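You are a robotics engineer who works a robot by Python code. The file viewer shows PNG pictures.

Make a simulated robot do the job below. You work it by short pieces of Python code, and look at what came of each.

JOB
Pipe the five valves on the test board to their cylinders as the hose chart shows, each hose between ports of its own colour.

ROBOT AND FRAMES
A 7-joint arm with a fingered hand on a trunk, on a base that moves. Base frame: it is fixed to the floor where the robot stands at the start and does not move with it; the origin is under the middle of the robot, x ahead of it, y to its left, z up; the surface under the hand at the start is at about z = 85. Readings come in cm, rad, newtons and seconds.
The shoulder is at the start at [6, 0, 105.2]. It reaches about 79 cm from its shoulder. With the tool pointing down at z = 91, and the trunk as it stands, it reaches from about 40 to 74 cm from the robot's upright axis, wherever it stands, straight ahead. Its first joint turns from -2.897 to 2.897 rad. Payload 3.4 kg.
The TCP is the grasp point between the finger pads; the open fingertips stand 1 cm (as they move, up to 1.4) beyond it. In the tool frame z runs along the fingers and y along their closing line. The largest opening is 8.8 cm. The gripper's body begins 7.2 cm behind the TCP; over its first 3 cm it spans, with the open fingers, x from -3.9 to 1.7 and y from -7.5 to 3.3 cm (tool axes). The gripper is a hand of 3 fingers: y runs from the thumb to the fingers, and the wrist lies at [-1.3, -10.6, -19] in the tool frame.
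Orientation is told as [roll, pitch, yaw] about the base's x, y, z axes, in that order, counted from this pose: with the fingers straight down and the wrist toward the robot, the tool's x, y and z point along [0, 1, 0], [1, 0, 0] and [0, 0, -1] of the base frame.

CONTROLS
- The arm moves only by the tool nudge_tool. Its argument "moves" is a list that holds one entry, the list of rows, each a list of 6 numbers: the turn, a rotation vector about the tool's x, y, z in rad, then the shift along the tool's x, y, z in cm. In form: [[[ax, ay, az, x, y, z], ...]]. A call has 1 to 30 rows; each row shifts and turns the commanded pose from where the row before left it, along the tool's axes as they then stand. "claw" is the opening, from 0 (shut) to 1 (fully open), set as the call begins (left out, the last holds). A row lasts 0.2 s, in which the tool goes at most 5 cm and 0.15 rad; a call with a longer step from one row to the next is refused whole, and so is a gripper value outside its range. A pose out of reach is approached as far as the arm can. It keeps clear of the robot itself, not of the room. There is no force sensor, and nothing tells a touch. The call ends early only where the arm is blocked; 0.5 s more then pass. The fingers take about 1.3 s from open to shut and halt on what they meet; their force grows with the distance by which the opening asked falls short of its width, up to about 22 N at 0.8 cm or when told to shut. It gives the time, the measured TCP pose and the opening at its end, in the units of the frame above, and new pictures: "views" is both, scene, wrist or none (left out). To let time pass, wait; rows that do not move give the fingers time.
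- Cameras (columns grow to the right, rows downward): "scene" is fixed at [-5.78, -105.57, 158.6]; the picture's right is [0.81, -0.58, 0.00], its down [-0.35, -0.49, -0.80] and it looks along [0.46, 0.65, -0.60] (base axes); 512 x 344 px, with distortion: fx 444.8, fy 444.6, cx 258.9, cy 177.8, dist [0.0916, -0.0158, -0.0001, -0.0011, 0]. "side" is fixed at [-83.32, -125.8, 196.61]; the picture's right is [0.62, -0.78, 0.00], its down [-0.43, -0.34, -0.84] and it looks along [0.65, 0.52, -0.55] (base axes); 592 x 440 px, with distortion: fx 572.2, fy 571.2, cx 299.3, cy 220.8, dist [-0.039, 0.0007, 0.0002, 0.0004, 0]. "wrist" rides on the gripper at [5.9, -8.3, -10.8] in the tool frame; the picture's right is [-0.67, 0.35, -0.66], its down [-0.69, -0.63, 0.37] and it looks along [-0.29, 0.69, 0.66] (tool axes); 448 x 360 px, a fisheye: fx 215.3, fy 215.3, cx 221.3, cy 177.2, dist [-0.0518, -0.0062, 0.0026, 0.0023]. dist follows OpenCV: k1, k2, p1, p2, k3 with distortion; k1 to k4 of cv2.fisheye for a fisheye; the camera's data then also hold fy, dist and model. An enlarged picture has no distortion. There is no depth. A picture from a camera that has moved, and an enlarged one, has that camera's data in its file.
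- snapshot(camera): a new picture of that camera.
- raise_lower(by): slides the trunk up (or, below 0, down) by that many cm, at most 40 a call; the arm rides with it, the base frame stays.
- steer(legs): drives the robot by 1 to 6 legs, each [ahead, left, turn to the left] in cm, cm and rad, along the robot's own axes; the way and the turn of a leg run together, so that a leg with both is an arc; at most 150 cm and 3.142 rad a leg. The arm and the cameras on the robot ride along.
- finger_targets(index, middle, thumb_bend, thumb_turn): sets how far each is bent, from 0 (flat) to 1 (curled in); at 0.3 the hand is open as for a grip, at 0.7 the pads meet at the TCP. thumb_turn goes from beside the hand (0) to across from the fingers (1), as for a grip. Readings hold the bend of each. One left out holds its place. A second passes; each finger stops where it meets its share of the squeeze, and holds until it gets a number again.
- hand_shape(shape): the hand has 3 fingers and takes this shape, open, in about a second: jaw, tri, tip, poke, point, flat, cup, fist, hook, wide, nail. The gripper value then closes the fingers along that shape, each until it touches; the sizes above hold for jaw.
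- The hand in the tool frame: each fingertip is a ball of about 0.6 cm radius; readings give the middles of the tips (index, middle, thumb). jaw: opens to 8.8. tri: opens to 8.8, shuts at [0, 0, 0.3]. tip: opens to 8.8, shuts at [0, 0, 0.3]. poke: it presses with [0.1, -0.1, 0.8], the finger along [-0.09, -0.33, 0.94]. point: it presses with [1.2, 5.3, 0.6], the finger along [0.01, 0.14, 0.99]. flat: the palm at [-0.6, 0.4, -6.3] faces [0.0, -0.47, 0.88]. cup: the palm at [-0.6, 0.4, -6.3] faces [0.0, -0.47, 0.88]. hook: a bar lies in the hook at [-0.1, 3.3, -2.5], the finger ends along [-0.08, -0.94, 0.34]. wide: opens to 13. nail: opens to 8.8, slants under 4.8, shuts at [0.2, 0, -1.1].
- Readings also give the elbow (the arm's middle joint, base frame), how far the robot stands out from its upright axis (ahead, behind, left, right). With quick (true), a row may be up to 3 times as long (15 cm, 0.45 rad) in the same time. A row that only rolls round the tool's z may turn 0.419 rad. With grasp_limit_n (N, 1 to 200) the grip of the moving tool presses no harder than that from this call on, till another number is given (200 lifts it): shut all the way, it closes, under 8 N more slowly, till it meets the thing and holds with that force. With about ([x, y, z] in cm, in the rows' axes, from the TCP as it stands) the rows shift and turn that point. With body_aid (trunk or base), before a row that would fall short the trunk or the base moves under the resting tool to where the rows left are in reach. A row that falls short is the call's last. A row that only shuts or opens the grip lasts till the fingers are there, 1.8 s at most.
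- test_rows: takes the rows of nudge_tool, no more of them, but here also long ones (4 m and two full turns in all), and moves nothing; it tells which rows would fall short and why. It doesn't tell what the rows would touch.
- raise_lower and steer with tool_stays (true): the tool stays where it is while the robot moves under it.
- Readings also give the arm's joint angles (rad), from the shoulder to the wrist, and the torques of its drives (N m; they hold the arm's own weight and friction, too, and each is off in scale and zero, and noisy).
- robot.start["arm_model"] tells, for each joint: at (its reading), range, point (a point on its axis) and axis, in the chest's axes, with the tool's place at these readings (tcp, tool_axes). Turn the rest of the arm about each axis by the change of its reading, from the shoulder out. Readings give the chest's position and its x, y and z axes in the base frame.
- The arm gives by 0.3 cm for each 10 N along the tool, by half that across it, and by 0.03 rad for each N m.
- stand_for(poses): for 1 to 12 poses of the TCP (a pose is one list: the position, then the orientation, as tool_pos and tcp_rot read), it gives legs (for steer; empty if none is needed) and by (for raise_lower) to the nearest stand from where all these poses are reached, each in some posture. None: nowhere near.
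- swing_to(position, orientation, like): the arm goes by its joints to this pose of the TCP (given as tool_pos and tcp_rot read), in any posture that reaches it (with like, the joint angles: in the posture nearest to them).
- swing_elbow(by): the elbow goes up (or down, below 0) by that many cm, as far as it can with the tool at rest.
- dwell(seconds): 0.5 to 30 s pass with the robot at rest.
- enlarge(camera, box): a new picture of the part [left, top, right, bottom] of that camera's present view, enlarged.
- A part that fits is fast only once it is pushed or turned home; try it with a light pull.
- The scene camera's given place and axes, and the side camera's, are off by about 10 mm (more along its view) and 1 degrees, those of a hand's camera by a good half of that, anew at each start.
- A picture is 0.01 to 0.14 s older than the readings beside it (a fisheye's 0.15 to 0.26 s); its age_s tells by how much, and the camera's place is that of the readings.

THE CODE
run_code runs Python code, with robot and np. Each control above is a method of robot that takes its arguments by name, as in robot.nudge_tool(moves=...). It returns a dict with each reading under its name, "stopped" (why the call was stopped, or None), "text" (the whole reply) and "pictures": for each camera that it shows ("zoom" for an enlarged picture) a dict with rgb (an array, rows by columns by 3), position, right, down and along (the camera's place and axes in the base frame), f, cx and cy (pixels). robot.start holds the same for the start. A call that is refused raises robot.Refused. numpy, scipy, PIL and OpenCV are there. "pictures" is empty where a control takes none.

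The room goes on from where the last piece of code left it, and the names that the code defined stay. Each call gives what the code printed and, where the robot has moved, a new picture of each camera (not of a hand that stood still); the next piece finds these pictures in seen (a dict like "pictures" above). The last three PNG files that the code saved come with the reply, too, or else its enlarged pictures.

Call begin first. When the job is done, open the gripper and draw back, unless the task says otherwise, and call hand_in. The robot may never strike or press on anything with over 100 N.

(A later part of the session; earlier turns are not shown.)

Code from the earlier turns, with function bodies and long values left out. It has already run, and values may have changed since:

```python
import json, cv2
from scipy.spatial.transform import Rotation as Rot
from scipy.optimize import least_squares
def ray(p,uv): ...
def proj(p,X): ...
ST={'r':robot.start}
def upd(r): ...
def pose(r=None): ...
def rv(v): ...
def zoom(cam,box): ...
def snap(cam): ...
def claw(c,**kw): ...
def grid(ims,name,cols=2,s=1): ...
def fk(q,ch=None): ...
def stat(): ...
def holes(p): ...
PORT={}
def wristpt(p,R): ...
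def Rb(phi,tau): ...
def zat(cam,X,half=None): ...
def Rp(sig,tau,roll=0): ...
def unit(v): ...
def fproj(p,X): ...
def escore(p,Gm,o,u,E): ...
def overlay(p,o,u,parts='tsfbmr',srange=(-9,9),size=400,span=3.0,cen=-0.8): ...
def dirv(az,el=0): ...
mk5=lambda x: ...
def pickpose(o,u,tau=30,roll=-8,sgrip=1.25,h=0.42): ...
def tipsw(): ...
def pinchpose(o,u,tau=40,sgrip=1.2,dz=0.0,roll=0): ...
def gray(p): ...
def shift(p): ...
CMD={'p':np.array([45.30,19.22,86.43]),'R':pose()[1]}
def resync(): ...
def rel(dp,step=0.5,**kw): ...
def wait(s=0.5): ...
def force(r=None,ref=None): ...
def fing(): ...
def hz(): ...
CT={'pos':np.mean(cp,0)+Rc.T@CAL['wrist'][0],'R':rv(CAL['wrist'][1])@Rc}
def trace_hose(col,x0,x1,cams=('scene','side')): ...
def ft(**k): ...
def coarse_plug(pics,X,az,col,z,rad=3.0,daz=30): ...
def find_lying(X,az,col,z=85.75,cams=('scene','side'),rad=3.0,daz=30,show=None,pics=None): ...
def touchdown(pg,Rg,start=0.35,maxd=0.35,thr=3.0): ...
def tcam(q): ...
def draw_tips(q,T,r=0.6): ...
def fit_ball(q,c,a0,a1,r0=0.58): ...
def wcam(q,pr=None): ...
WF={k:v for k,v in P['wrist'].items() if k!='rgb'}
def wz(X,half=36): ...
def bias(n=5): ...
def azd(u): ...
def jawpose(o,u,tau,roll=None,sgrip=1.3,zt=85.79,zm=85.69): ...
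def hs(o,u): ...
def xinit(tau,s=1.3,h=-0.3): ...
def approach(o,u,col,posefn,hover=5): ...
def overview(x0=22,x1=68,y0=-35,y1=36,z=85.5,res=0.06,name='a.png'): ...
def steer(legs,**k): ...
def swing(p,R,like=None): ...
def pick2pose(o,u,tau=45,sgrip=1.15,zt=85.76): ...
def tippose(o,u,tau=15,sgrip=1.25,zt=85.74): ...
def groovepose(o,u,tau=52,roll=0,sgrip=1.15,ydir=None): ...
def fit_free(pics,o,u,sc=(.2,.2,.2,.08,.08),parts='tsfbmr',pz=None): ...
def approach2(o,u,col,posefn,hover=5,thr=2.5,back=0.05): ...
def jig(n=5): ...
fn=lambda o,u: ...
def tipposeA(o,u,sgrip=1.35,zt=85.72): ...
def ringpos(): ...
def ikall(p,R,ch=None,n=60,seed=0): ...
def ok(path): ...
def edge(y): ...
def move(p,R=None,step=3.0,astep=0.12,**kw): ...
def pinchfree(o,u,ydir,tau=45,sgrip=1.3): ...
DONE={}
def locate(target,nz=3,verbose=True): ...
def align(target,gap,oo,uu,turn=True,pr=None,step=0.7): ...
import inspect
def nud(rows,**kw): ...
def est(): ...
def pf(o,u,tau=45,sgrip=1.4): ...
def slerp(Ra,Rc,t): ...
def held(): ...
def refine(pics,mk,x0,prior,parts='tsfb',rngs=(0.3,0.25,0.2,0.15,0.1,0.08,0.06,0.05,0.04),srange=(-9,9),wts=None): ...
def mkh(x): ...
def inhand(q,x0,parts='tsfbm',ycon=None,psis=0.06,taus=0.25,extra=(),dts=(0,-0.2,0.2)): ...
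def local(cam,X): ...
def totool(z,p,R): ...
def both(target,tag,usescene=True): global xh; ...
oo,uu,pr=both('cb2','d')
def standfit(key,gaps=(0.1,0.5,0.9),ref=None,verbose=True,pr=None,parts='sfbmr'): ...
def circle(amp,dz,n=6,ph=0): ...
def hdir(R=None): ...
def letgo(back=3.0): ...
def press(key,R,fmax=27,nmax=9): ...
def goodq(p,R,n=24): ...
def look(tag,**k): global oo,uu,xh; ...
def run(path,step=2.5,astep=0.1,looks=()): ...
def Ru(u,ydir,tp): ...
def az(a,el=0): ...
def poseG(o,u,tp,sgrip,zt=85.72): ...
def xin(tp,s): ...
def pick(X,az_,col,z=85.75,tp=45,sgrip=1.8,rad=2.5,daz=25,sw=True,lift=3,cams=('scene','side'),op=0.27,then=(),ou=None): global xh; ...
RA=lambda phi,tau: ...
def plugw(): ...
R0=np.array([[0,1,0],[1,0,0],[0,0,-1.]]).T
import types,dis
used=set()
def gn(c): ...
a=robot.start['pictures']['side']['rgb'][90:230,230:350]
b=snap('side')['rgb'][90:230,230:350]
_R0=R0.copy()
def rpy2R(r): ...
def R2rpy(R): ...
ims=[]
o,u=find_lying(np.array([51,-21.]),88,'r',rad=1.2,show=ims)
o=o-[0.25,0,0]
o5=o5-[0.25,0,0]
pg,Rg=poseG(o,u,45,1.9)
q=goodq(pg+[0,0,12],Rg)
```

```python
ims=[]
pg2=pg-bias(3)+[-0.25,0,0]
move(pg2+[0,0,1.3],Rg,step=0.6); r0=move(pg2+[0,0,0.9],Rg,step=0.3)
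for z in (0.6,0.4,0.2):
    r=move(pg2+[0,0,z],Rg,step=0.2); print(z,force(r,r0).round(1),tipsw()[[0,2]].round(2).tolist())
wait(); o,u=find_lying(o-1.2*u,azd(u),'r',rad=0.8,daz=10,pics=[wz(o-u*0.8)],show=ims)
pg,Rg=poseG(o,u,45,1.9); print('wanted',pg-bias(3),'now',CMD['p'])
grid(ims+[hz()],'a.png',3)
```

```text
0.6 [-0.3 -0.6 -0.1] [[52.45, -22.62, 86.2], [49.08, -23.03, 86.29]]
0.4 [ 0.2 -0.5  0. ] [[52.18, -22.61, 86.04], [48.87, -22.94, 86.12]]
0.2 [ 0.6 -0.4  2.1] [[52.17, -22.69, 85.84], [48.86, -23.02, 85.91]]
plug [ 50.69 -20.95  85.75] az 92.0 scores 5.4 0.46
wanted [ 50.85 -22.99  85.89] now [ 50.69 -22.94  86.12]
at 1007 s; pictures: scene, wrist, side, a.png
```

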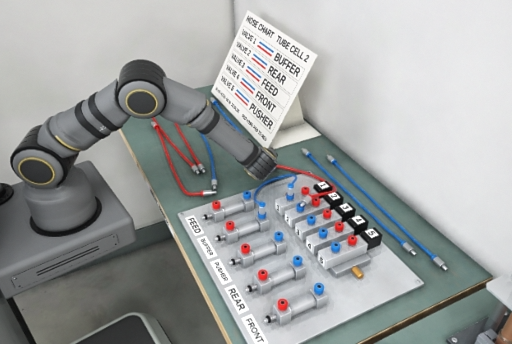

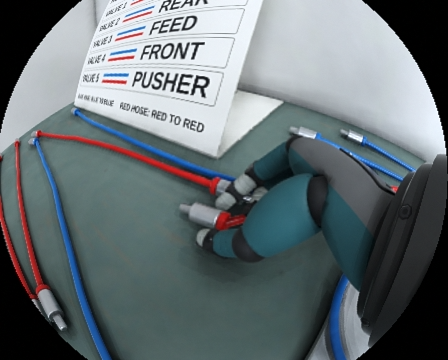

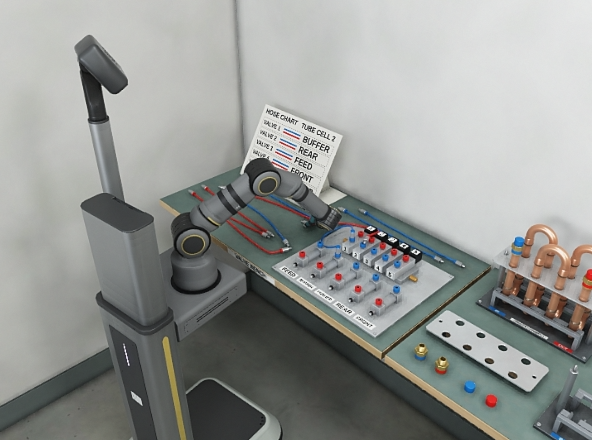

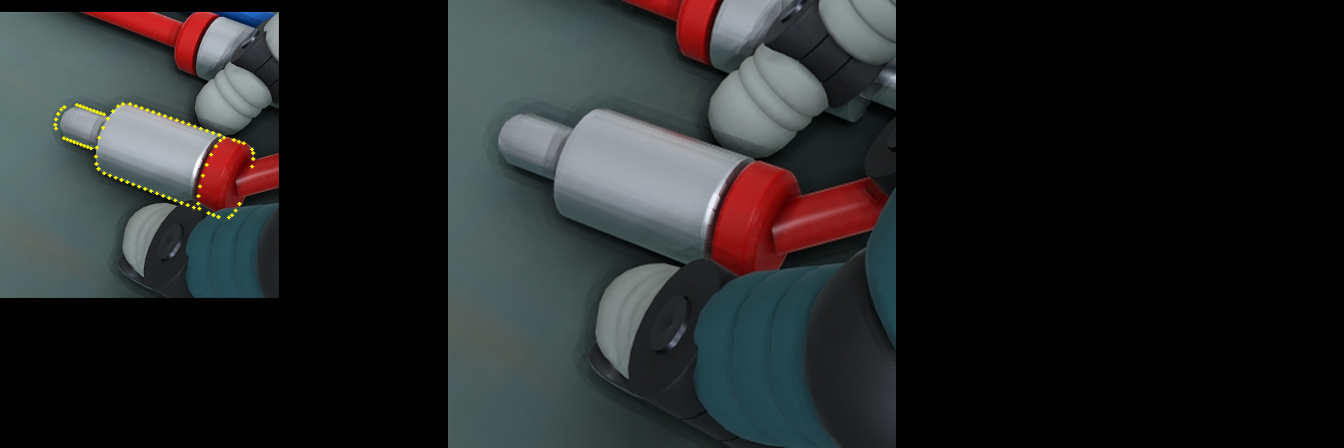

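```python
ims=[]
r=move(np.array([50.83,-22.99,85.95]),Rg,step=0.2); print(force(r,r0).round(1))
claw(0.0,grasp_limit_n=10); wait(); xh=xin(45,1.9); look('closed')
if held():
    rel([0,0,1.2],step=0.6); rel([-0.5,0,2.5],step=1.2); look('lift')
    Ra=CMD['R'].copy(); Rc=Rb(azd(u)-180,45)
    path=[(np.array([50,-26,97.]),slerp(Ra,Rc,0.45))]
    if ok(path): run(path,step=2,looks=(0,)); ims.append(zat('scene',CMD['p']+[2,-6,-3],45))
stat(); grid(ims,'a.png',2)
```

```text
[1.1 1.9 4.2]
closed t 1010.2 o [1.2  0.18 1.62] h,s [-0.15  2.01] tau,psi [49.37  2.24] sc 0.61 w 0.92 [[0.0, 1.18, 0.29], [0.07, -1.03, 0.33]]
lift t 1012.1 o [1.17 0.12 1.55] h,s [-0.08  1.94] tau,psi [50.64  1.06] sc 0.55 w 1.08 [[0.0, 1.18, 0.29], [-0.02, -1.05, 0.29]]
w0 t 1014.3 o [1.16 0.14 1.61] h,s [-0.14  1.98] tau,psi [50.35  0.73] sc 0.56 w 1.08 [[0.0, 1.18, 0.29], [-0.02, -1.05, 0.29]]
t 1014.3 p [49.9, -26.18, 96.94] rot [0.076, -0.003, 0.037] w 1.08 q [0.237, 0.291, -0.054, 1.829, 0.602, 0.487, -0.756] el [12.21, -21.13, 128.98] base [-4.16, -18.15, -0.001] tr [-52.4, 6.6]
at 1014 s; pictures: scene, wrist, side, a.png
```

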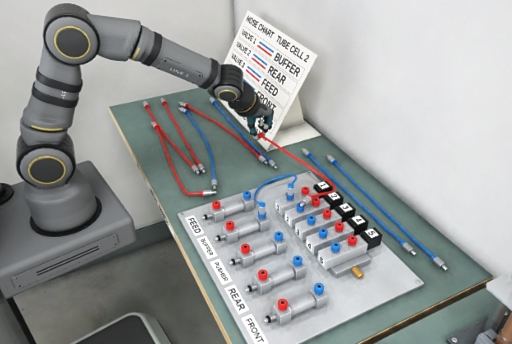

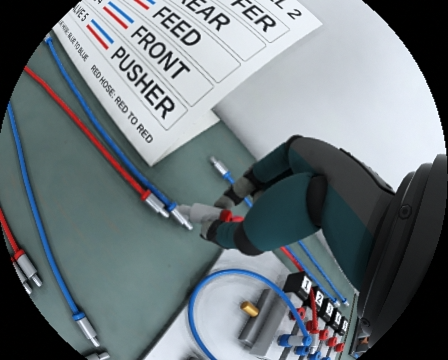

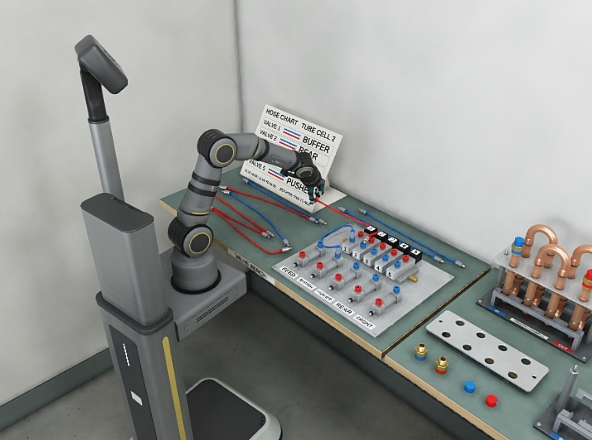

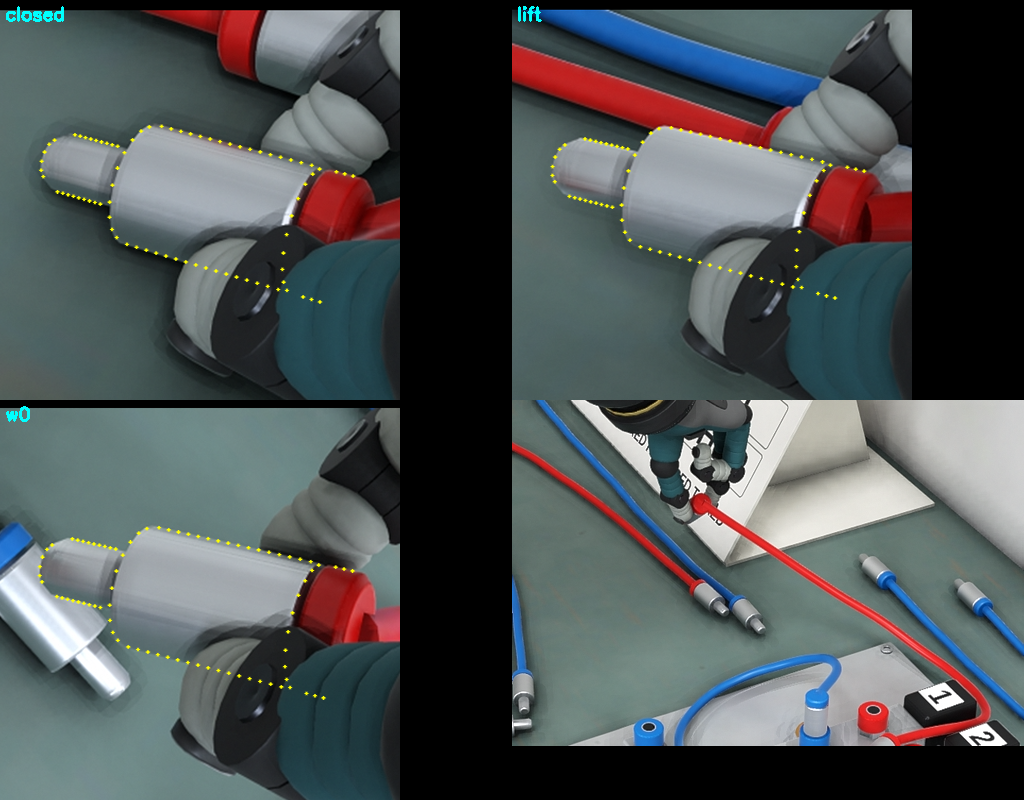

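```python
ims=[]
def trunk(by,**k):
    r=upd(robot.raise_lower(by=by,**k)); resync(); return r
path=[(np.array([52.5,-36,106.]),Rb(-80,50))]
if ok(path) and run(path,step=3):
    trunk(6.3); steer([[0,-17,0]],tool_stays=True); stat(); look('a',dts=(0,))
    path=[(np.array([54,-43,122.]),Rb(-65,48)),(np.array([52,-45.5,131.]),Rb(-55,47)),(PORT['vr1']+[0,0,46.5],Rb(-55,46))]
    if ok(path):
        for p_,R_ in path:
            run([(p_,R_)],step=2.0); ims.append(zat('scene',np.array([52,-46,96.]),45))
        wait(1); look('b',dts=(0,)); ims.append(zat('scene',PORT['vr1']+[0,0,2])); stat()
grid(ims,'a.png',3)
```

```text
base [-4.37, -35.27, 0.001] None
t 1022.2 p [52.51, -36.11, 112.21] rot [-0.7, 0.003, 0.176] w 1.03 q [-0.71, 0.253, -0.565, 1.733, -0.803, 0.62, 0.323] el [10.38, -30.72, 135.77] base [-4.37, -35.27, 0.001] tr [-58.7, 0.3]
a t 1022.2 o [1.15 0.13 1.62] h,s [-0.2   1.97] tau,psi [48.87 -0.42] sc 0.58 w 1.03 [[0.0, 1.18, 0.29], [-0.02, -1.05, 0.29]]
b t 1029.1 o [1.29 0.1  1.52] h,s [-0.29  1.97] tau,psi [41.4  -2.31] sc 0.58 w 1.03 [[0.0, 1.18, 0.29], [-0.02, -1.05, 0.29]]
t 1029.1 p [50.17, -45.29, 138.46] rot [-0.767, 0.005, 0.612] w 1.03 q [-0.201, 0.126, -0.457, 1.025, 0.15, 1.052, -1.114] el [8.41, -35.7, 136.76] base [-4.37, -35.26, 0.001] tr [-58.7, 0.3]
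at 1030 s; pictures: scene, wrist, side, a.png
```

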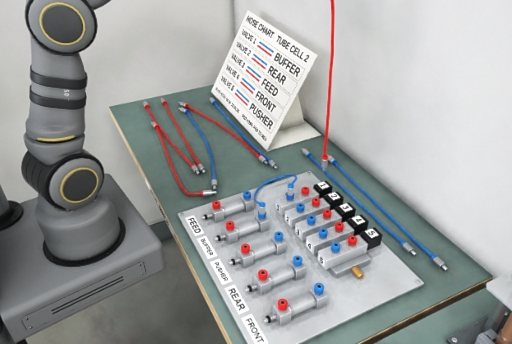

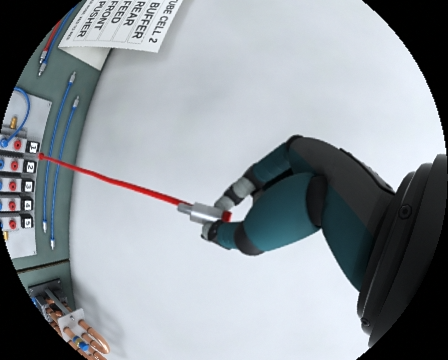

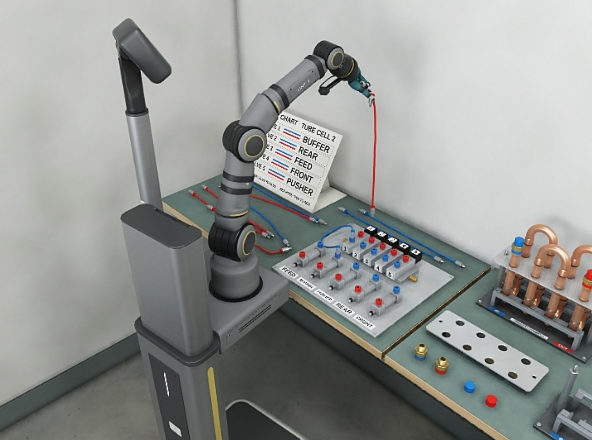

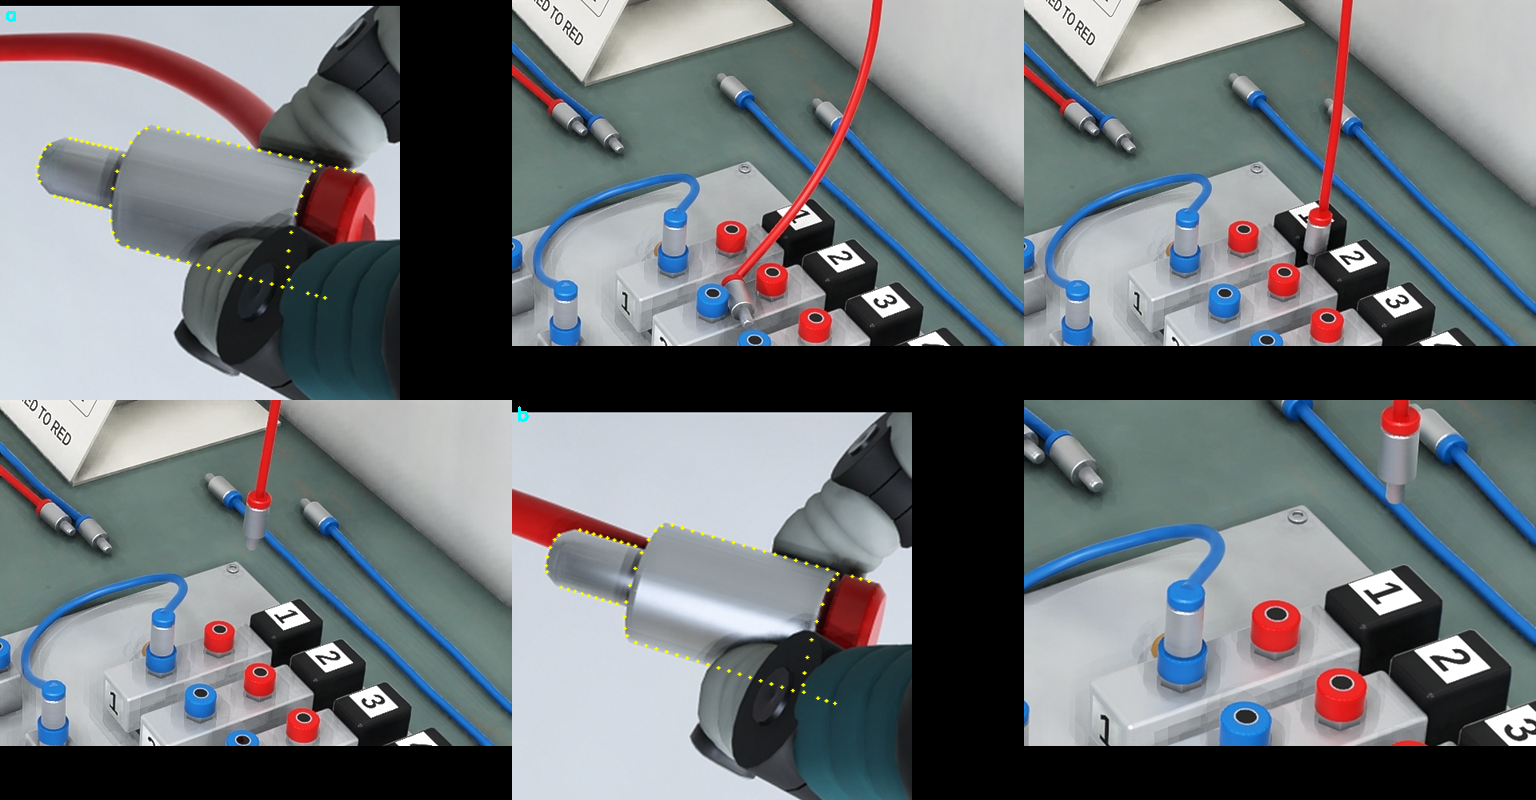

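```python
A=[]
for i in range(8):
    z=zat('scene',PORT['vr1']+[0,0,3],40); A.append(cv2.resize(z['rgb'],None,fx=0.75,fy=0.75)); print(z.get('age_s'),end=' '); r=wait(0.5); print(r['time_s'])
grid(A,'a.png',4)
```

```text
0.055 1032.5
0.029 1033.2
0.055 1034.0
0.028 1034.7
0.045 1035.4
0.028 1036.2
0.055 1036.8
0.028 1037.6
at 1038 s; pictures: scene, wrist, side, a.png
```

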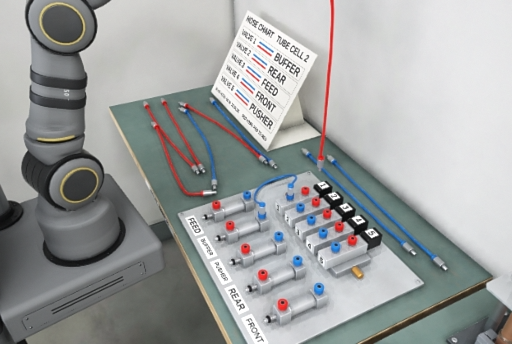

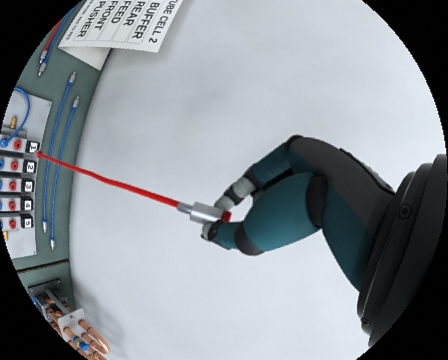

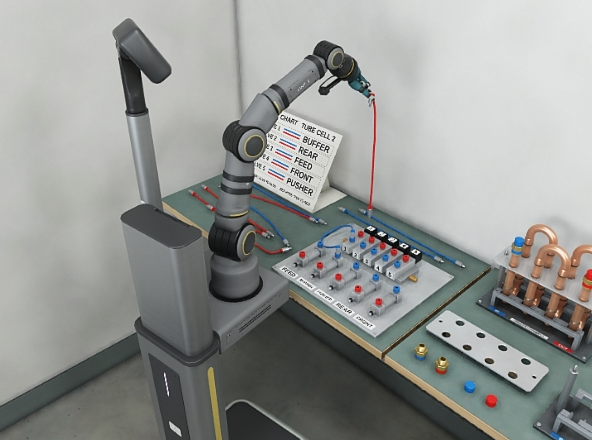

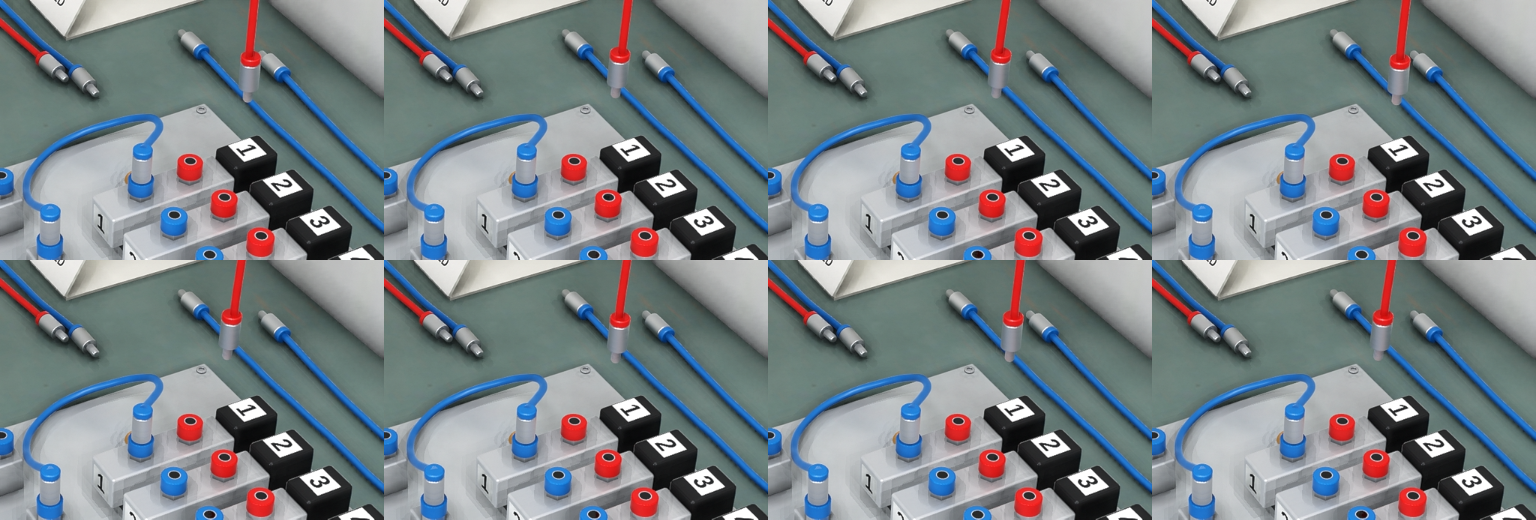

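```python
ims=[]
path=[(np.array([46,-28,138.]),Rb(-35,44)),(np.array([44,-9,133.]),Rb(-20,43)),(np.array([44,-9.5,128.5]),Rb(-20,43)),(np.array([45,-18,125.]),Rb(-20,43)),(np.array([46,-28,121.]),Rb(-20,43)),(np.array([48,-38,111.]),Rb(-25,43)),(np.array([50,-44,101.]),Rb(-35,43)),(PORT['vr1']+[0,0,5.6],Rb(-35,43))]
if ok(path):
    g=run(path[:3],step=3.0); ims.append(snap('scene'))
    if g: g=run(path[3:5],step=2.0); ims.append(snap('scene'))
    if g: g=run(path[5:],step=2.5); wait(); look('hover'); 
    stat()
grid(ims,'a.png',3)
```

```text
hover t 1052.8 o [1.37 0.18 1.43] h,s [-0.46  1.93] tau,psi [32.65 -2.21] sc 0.52 w 0.87 [[0.0, 1.18, 0.29], [-0.02, -1.05, 0.29]]
t 1052.8 p [50.2, -45.16, 97.49] rot [-0.822, 0.0, 0.963] w 0.87 q [-1.723, -0.852, -1.911, 2.152, 0.435, -0.206, -2.405] el [8.38, -54.73, 128.04] base [-4.37, -35.26, 0.001] tr [-58.7, 0.3]
at 1053 s; pictures: scene, wrist, side, a.png
```

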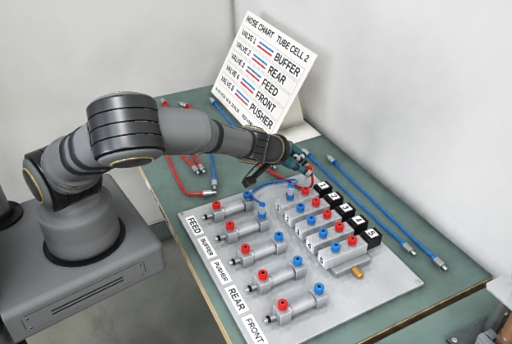

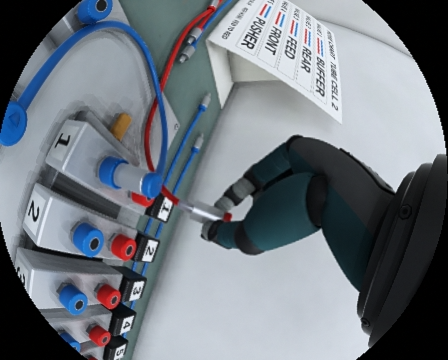

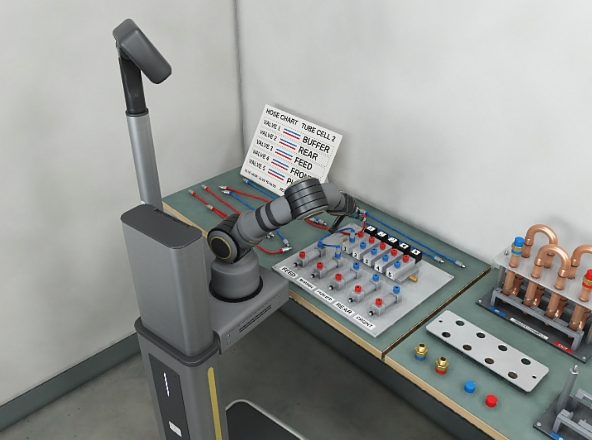

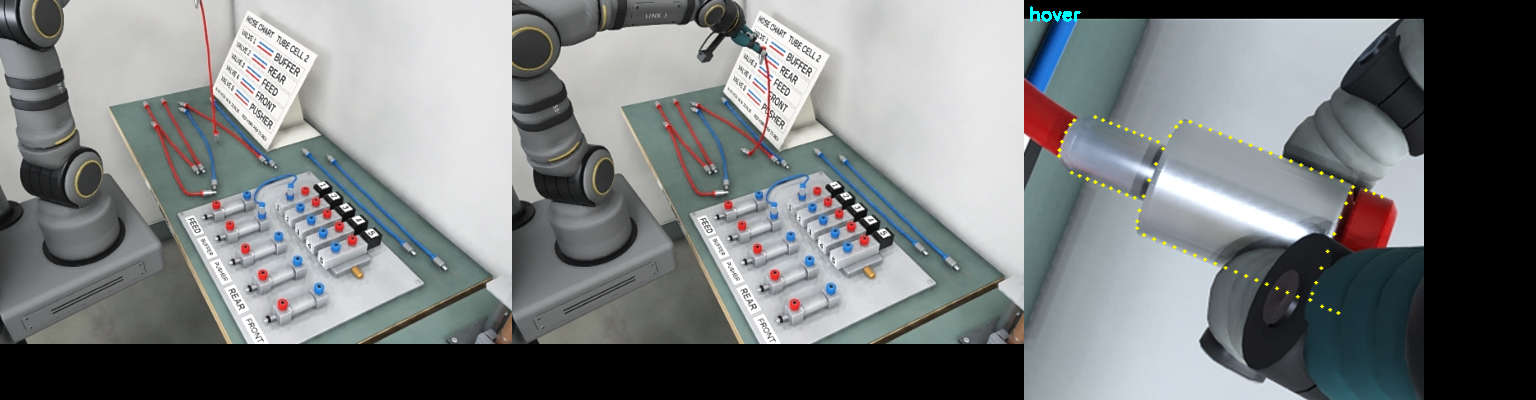

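```python
ims=[]
move(CMD['p'],Rb(-12,34),astep=0.1); look('h2',dts=(0,))
align('vr1',0.7,oo,uu); wait()
oo,uu,pr=both('vr1','a'); print('cam',pr[0]+pr[1]@CT['pos'])
grid(ims,'a.png',3)
```

```text
h2 t 1054.9 o [1.42 0.18 1.37] h,s [-0.49  1.91] tau,psi [29.55 -2.61] sc 0.56 w 0.87 [[0.0, 1.18, 0.29], [-0.02, -1.05, 0.29]]
  locate ['vr1', 'vr2', 'vb2', 'vr3'] d [ 0.13 -0.08  0.01] rot mrad [-0.57 -4.18  0.29] res 0.7
  tip-port [ 0.4  -0.    2.52] axis [-0.08 -0.03 -1.  ]
a o [1.35 0.23 1.49] tau,psi [31.58 -3.03] sc 0.39 tip-port [0.02 0.06 0.67] axis [ 0.03 -0.02 -1.  ] n 1
cam [ 35.82 -50.77  95.52]
at 1056 s; pictures: scene, wrist, side, a.png
```

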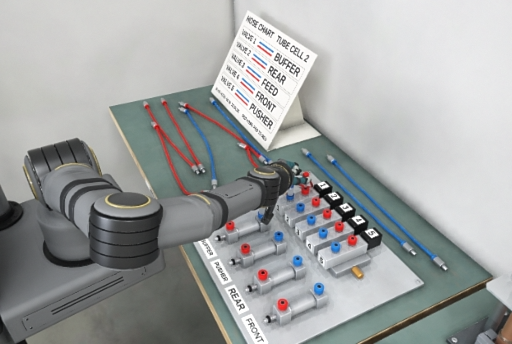

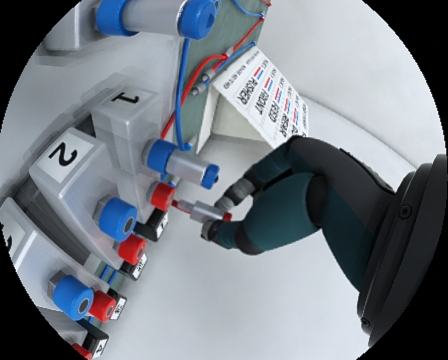

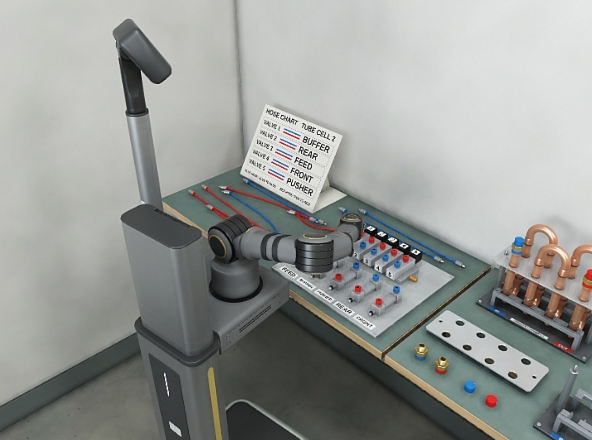

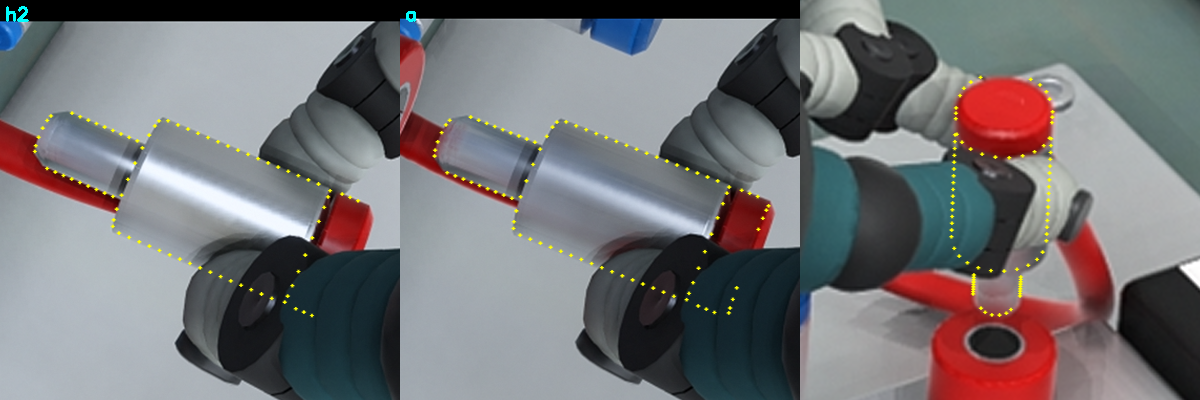

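```python
def lower(key,oo,uu,pr,tries=((0,0),(-0.18,0),(0.18,0),(0,0.15),(0,-0.15),(-0.33,0))):
    "from a hover: put the stem into the hole; returns the depth"
    global xh
    p,R,_=pr; e=p+R@(oo+1.2*uu)-PORT[key]; base=CMD['p']-e; sight=unit(np.r_[(R@(oo-CT['pos']))[:2],0]); side=np.cross([0,0,1],sight)
    for k,(a,b) in enumerate(tries):
        c=base+a*sight+b*side
        move(c+[0,0,0.3],step=0.4); r0=move(c+[0,0,0.12],step=0.2)
        r=move(c+[0,0,-0.12],step=0.12); F1=force(r,r0)
        r=move(c+[0,0,-0.3],step=0.1); F=force(r,r0); wait()
        p2,R2,_=locate(key,verbose=False); x,o2,u2,s,im=inhand(hz(),xh,parts='fbmr',psis=0.12,dts=(0,)); tip=p2+R2@(o2+1.2*u2)-PORT[key]
        print(' try',k,'F',F1.round(1),F.round(1),'tip',tip,'sc %.2f'%s,'w',r['width'])
        if tip[2]<-0.17 and F[2]<4.5 or tip[2]<-0.22: break
        ims.append(im); xh=x
        if not held(): return 0
        base=base+R2@(oo+1.2*uu)-R2@(o2+1.2*u2)*1.0 if False else base
        if k>=0: return -tip[2]
    x,im=standfit(key,[1.2+tip[2]]); ims.append(im)
    for i in range(4):
        c=-np.clip(x[1:3]*2.6*0.7,-0.15,0.15); rel(np.r_[c,0]); r=circle(0.1,0.15 if force(ST['r'],r0)[2]<5 else 0.05); F=force(r,r0)
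        x,im=standfit(key,[x[0]-0.1]); print('   F',F.round(1),r['width'])
        if x[0]<0.72: break
    ims.append(im); return 1.2-x[0]
ims=[]
print(lower('vr1',oo,uu,pr)); ims.append(zat('scene',PORT['vr1']+[0,0,2],18))
grid(ims,'a.png',3)
```

```text
try 0 F [-3.1 -0.9  1.5] [0.8 0.2 0.4] tip [ 0.11  0.06 -0.17] sc 0.48 w 0.87
  vr1 gap 0.98 lean(deg) x -1.7 y 1.2 off [0.02 0.02] score 0.52 n 2
no holes seen
  vr1 gap 0.90 lean(deg) x -2.6 y -0.8 off [-0.05  0.12] score 0.47 n 0
   F [0.3 0.4 3.3] 0.75
no holes seen
  vr1 gap 0.84 lean(deg) x -5.8 y -2.9 off [-0.06  0.14] score 0.39 n 0
   F [-1.1 -0.4  3.7] 0.68
no holes seen
  vr1 gap 0.85 lean(deg) x -4.7 y -2.3 off [-0.04  0.12] score 0.38 n 0
   F [-3.1 -0.6  5.2] 0.68
no holes seen
  vr1 gap 0.80 lean(deg) x 0.5 y -1.0 off [-0.05  0.12] score 0.36 n 0
   F [0.1 0.7 6.2] 0.65
0.3951210796311274
at 1068 s; pictures: scene, wrist, side, a.png
```

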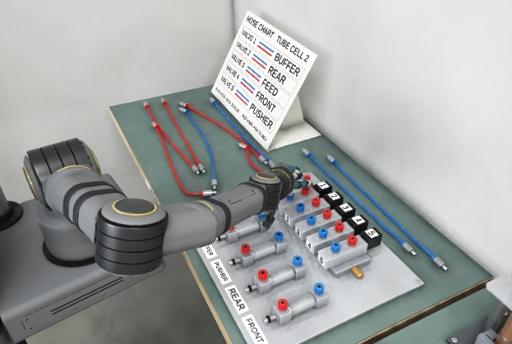

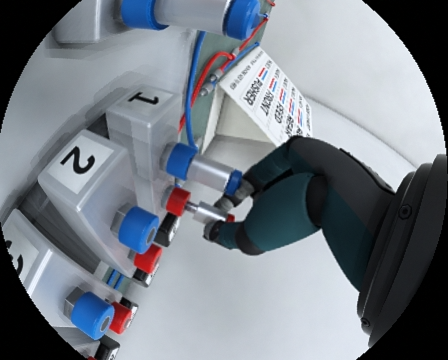

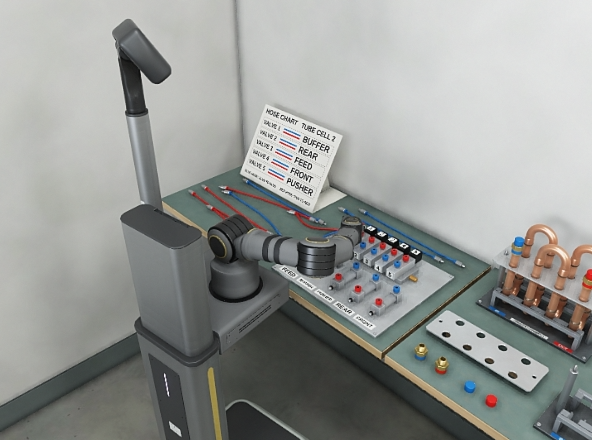

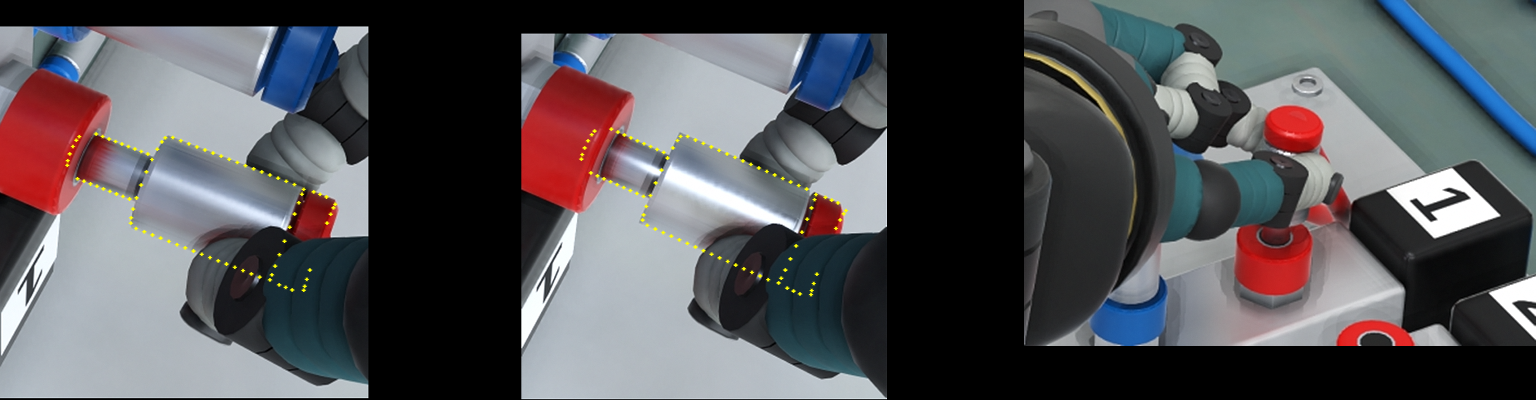

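```python
_locate=locate
LOC={'d':pr[0]*0+np.array([0.13,-0.08,0.01]),'w':np.array([-0.57,-4.18,0.29])/1000}
def locate(target,nz=3,verbose=True):
    "tool pose in the ports' frame, from the holes that the wrist camera sees; the last offset is the prior"
    pe,Re=est(); p0,R0_=pe+LOC['d'],rv(LOC['w'])@Re; wf=wcam(WF,(p0,R0_)); obs={}
    U={k:proj(wf,v) for k,v in PORT.items() if k not in DONE}
    U={k:v for k,v in U.items() if 15<v[0]<433 and 15<v[1]<345 and np.hypot(v[0]-221,v[1]-177)<195 and (PORT[k]-wf['position'])@wf['along']>3}
    order=sorted(U,key=lambda k:np.linalg.norm(PORT[k]-PORT[target])); n=0
    for k in order:
        if k in obs: continue
        if n>=nz and len(obs)>=4 or n>=nz+3: break
        c=np.clip(U[k],36,[412,324]); z=wcam(zoom('wrist',[c[0]-36,c[1]-36,c[0]+36,c[1]+36]),(p0,R0_)); n+=1
        for col,uv,e in holes(z):
            d=ray(z,uv); ds={kk:np.linalg.norm(np.cross(PORT[kk]-z['position'],d)) for kk in U if kk[1]==col}
            if not ds: continue
            kk=min(ds,key=ds.get)
            if ds[kk]<0.9: obs.setdefault(kk,R0_.T@d)
    ks=list(obs); X=np.array([PORT[k] for k in ks]); Dd=np.array([obs[k] for k in ks])
    if len(ks)==0: return p0,R0_,0
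    def f(x):
        R=rv(x[3:])@R0_; c=(X-(p0+x[:3]+R@CT['pos']))@R; c/=np.linalg.norm(c,axis=1,keepdims=True)
        w=np.array([2.0 if k==target else 1.0 for k in ks])[:,None]
        return np.r_[(np.cross(c,Dd)*w).ravel()/0.0008,x[:3]/0.2,(x[3:]+LOC['w'])/0.004]
    s=least_squares(f,np.zeros(6),loss='soft_l1')
    p,R=p0+s.x[:3],rv(s.x[3:])@R0_
    if len(ks)>=2: LOC['d']=p-pe; LOC['w']=LOC['w']+s.x[3:]
    if verbose: print('  locate',ks,'d',p-pe,'res',np.abs(s.fun[:-6]).max().round(1))
    return p,R,len(ks)
def standfit(key,gaps=(0.1,0.5,0.9),ref=None,verbose=True,pr=None,parts='sfbmr',scene=False):
    was=key in DONE; DONE[key]=1
    pr=pr or locate(ref or key,verbose=False)
    P0=PORT[key]; u=proj(wcam(WF),P0+[0,0,1.6]); u=np.clip(u,36,[412,324]); pics=[wcam(zoom('wrist',[u[0]-36,u[1]-36,u[0]+36,u[1]+36]),pr[:2])]
    if scene:
        z,n=local('scene',P0+[0,0,1.5])
        if n: pics.append(z)
    if not was: DONE.pop(key)
    def mk(x):
        u=unit(np.array([-x[1],-x[2],-1.])); return P0+np.r_[x[3:5],0]-u*x[0],u
    so=0.04 if pr[2]>=2 else 0.08
    pri=lambda x:np.array([x[3]/so,x[4]/so,x[1]/0.12,x[2]/0.12])
    res=[refine(pics,mk,[g,0,0,0,0],pri,parts,srange=(-9,max(0.01,g-0.2))) for g in np.atleast_1d(gaps)]
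    x,s=max(res,key=lambda a:a[1]); o,u=mk(x)
    if verbose: print('  %s gap %.2f lean(deg) x %.1f y %.1f off'%(key,x[0],np.degrees(x[1]),np.degrees(x[2])),x[3:],'score %.2f n %d'%(s,pr[2]))
    im=overlay(pics[0],o,u,size=400)
    if len(pics)>1: im[250:,250:]=overlay(pics[1],o,u,size=150)
    return x,im
ims=[]
x,im=standfit('vr1',[0.8],scene=True); ims.append(im)
for i in range(2):
    c=-np.clip(x[1:3]*2.5*0.8,-0.2,0.2); rel(np.r_[c,0.05]); r=circle(0.08,0.08)
    x,im=standfit('vr1',[x[0]-0.05],scene=True); ims.append(im); print(r['width'])
ims.append(zat('scene',PORT['vr1']+[0,0,2],18))
grid(ims,'a.png',3)
```

```text
vr1 gap 0.72 lean(deg) x 10.8 y 2.7 off [-0.12  0.01] score 0.28 n 1
  vr1 gap 0.70 lean(deg) x -0.5 y -1.4 off [ 0.04 -0.02] score 0.33 n 0
0.64
  vr1 gap 0.66 lean(deg) x 2.6 y 2.2 off [-0.01 -0.07] score 0.34 n 0
0.6
at 1072 s; pictures: scene, wrist, side, a.png
```

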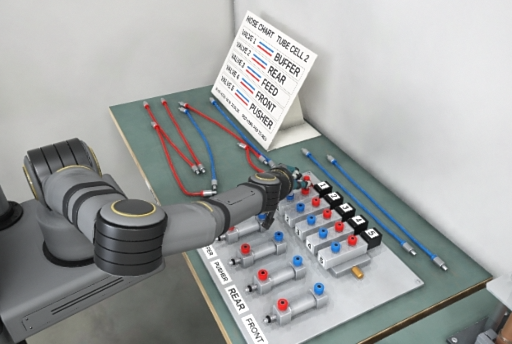

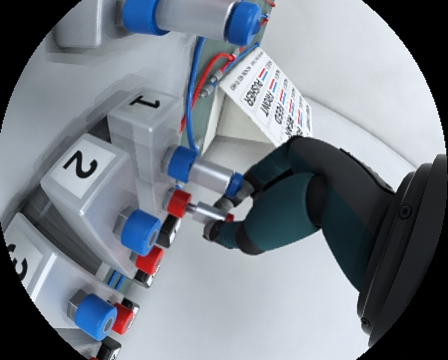

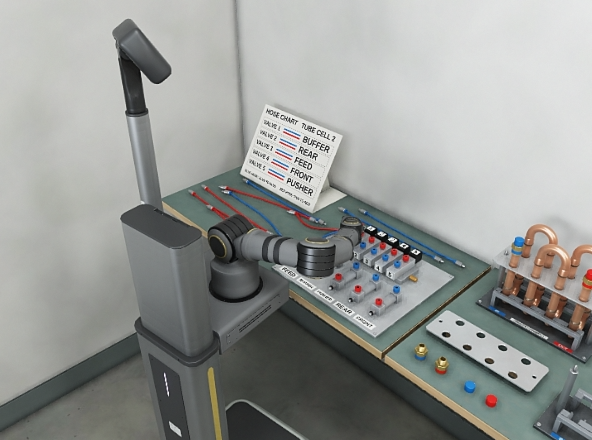

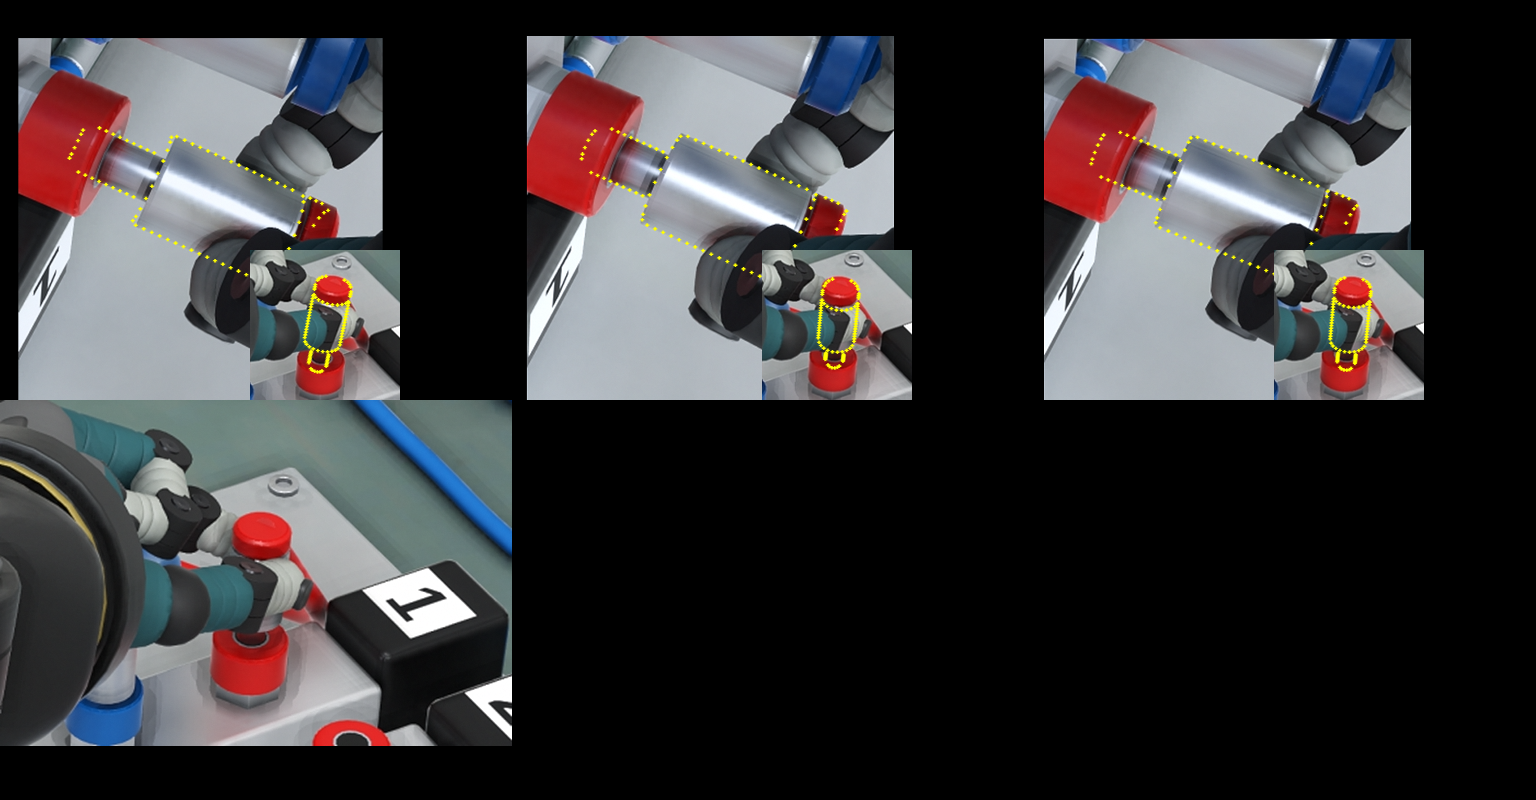

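```python
def letgo():
    claw(0.25); h=hdir(); move(CMD['p']-1.4*h+[0,0,0.3],step=0.7); move(CMD['p']-0.8*h+[0,0,2.6],step=1.0)
ims=[]
letgo(); x=press('vr1',Rb(-15,50)); stat()
grid(ims,'a.png',3)
```

```text
vr1 gap 0.70 lean(deg) x 0.0 y -0.3 off [-0.04 -0.03] score 0.58 n 5
  press 0 over 0.60 F [ 4.  4. 20.] gap 0.55 lean -3.1 -5.8 [0.25, -0.64, 0.04]
  press 1 over 0.87 F [ 3.  3. 27.] gap 0.57 lean -4.0 -5.9 [0.23, -0.68, 0.01]
  press 2 over 0.83 F [ 2.  2. 26.] gap 0.53 lean -3.3 -4.9 [0.41, -0.81, -0.13]
  press 3 over 0.82 F [ 1.  2. 23.] gap 0.50 lean -3.5 -4.0 [0.26, -0.86, -0.06]
  press 4 over 0.73 F [-1.  2. 25.] gap 0.38 lean -2.9 -2.5 [0.26, -0.86, -0.06]
  press 5 over 0.47 F [-1.  2. 16.] gap 0.00 lean -1.9 -1.8 [0.3, -0.75, -0.04]
  press 6 over 0.73 F [-1.  3. 23.] gap 0.01 lean -1.5 -1.4 [0.3, -0.75, -0.04]
  vr1 gap 0.02 lean(deg) x -0.5 y -0.6 off [-0.06 -0.03] score 0.62 n 4
t 1111.7 p [50.19, -44.78, 96.74] rot [-0.7, -0.002, 1.308] w 0.0 q [-1.765, -0.902, -1.991, 1.918, 0.119, 0.332, -2.267] el [9.31, -55.61, 126.49] base [-4.37, -35.26, 0.001] tr [-58.7, 0.3]
at 1112 s; pictures: scene, wrist, side, a.png
```

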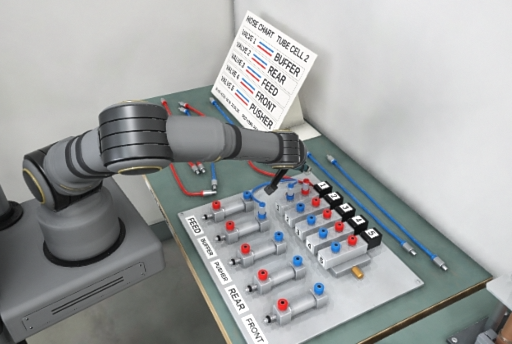

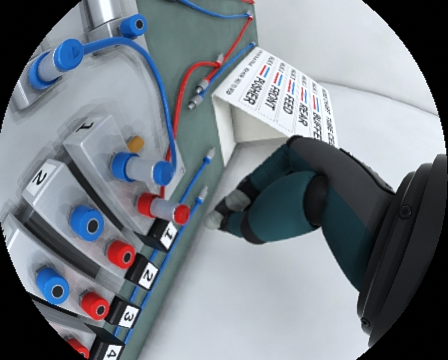

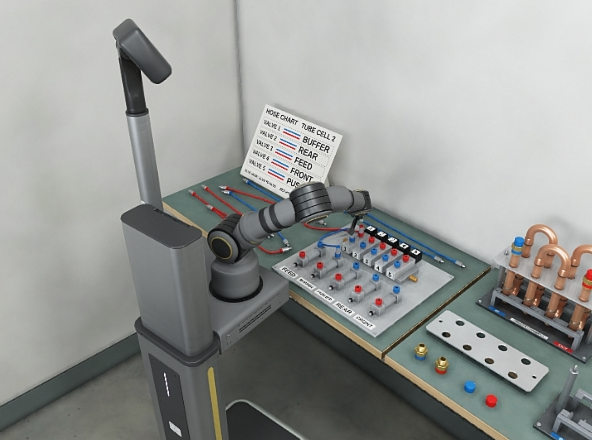

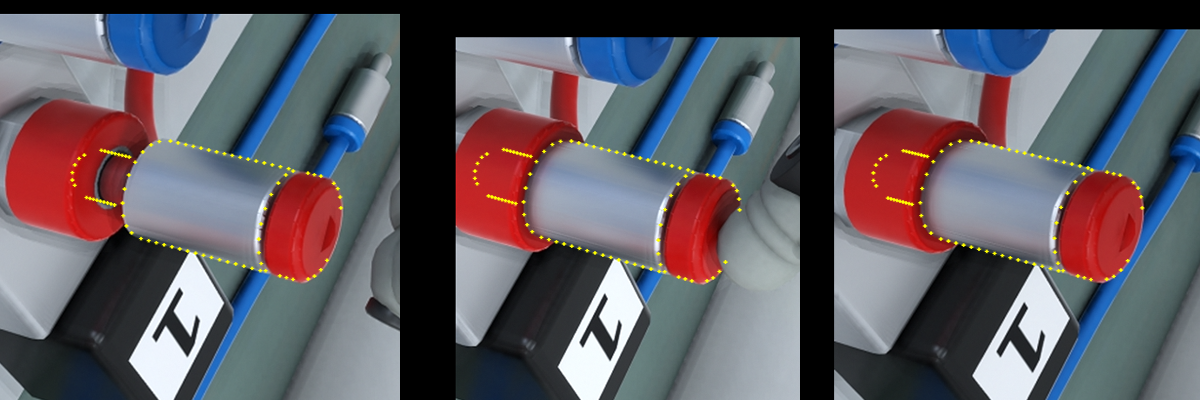

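```python
path=[(CMD['p']+[-2,2,9],CMD['R']),(np.array([44,-22,112.]),Rb(-50,60))]
if ok(path):
    for p_,R_ in path: move(p_,R_,step=4,astep=0.14)
steer([[0,20,0]]); stat()
overview(22,66,-55,30,85.6,0.07)
```

```text
base [-3.97, -15.24, 0.002] None
t 1119.1 p [44.04, -2.11, 111.97] rot [-0.523, -0.002, 0.698] w 0.0 q [-0.529, -0.082, -0.101, 2.04, -0.546, 0.459, -0.049] el [3.2, -15.04, 137.58] base [-3.97, -15.24, 0.002] tr [-58.7, 0.3]
at 1120 s; pictures: scene, wrist, side, a.png
```

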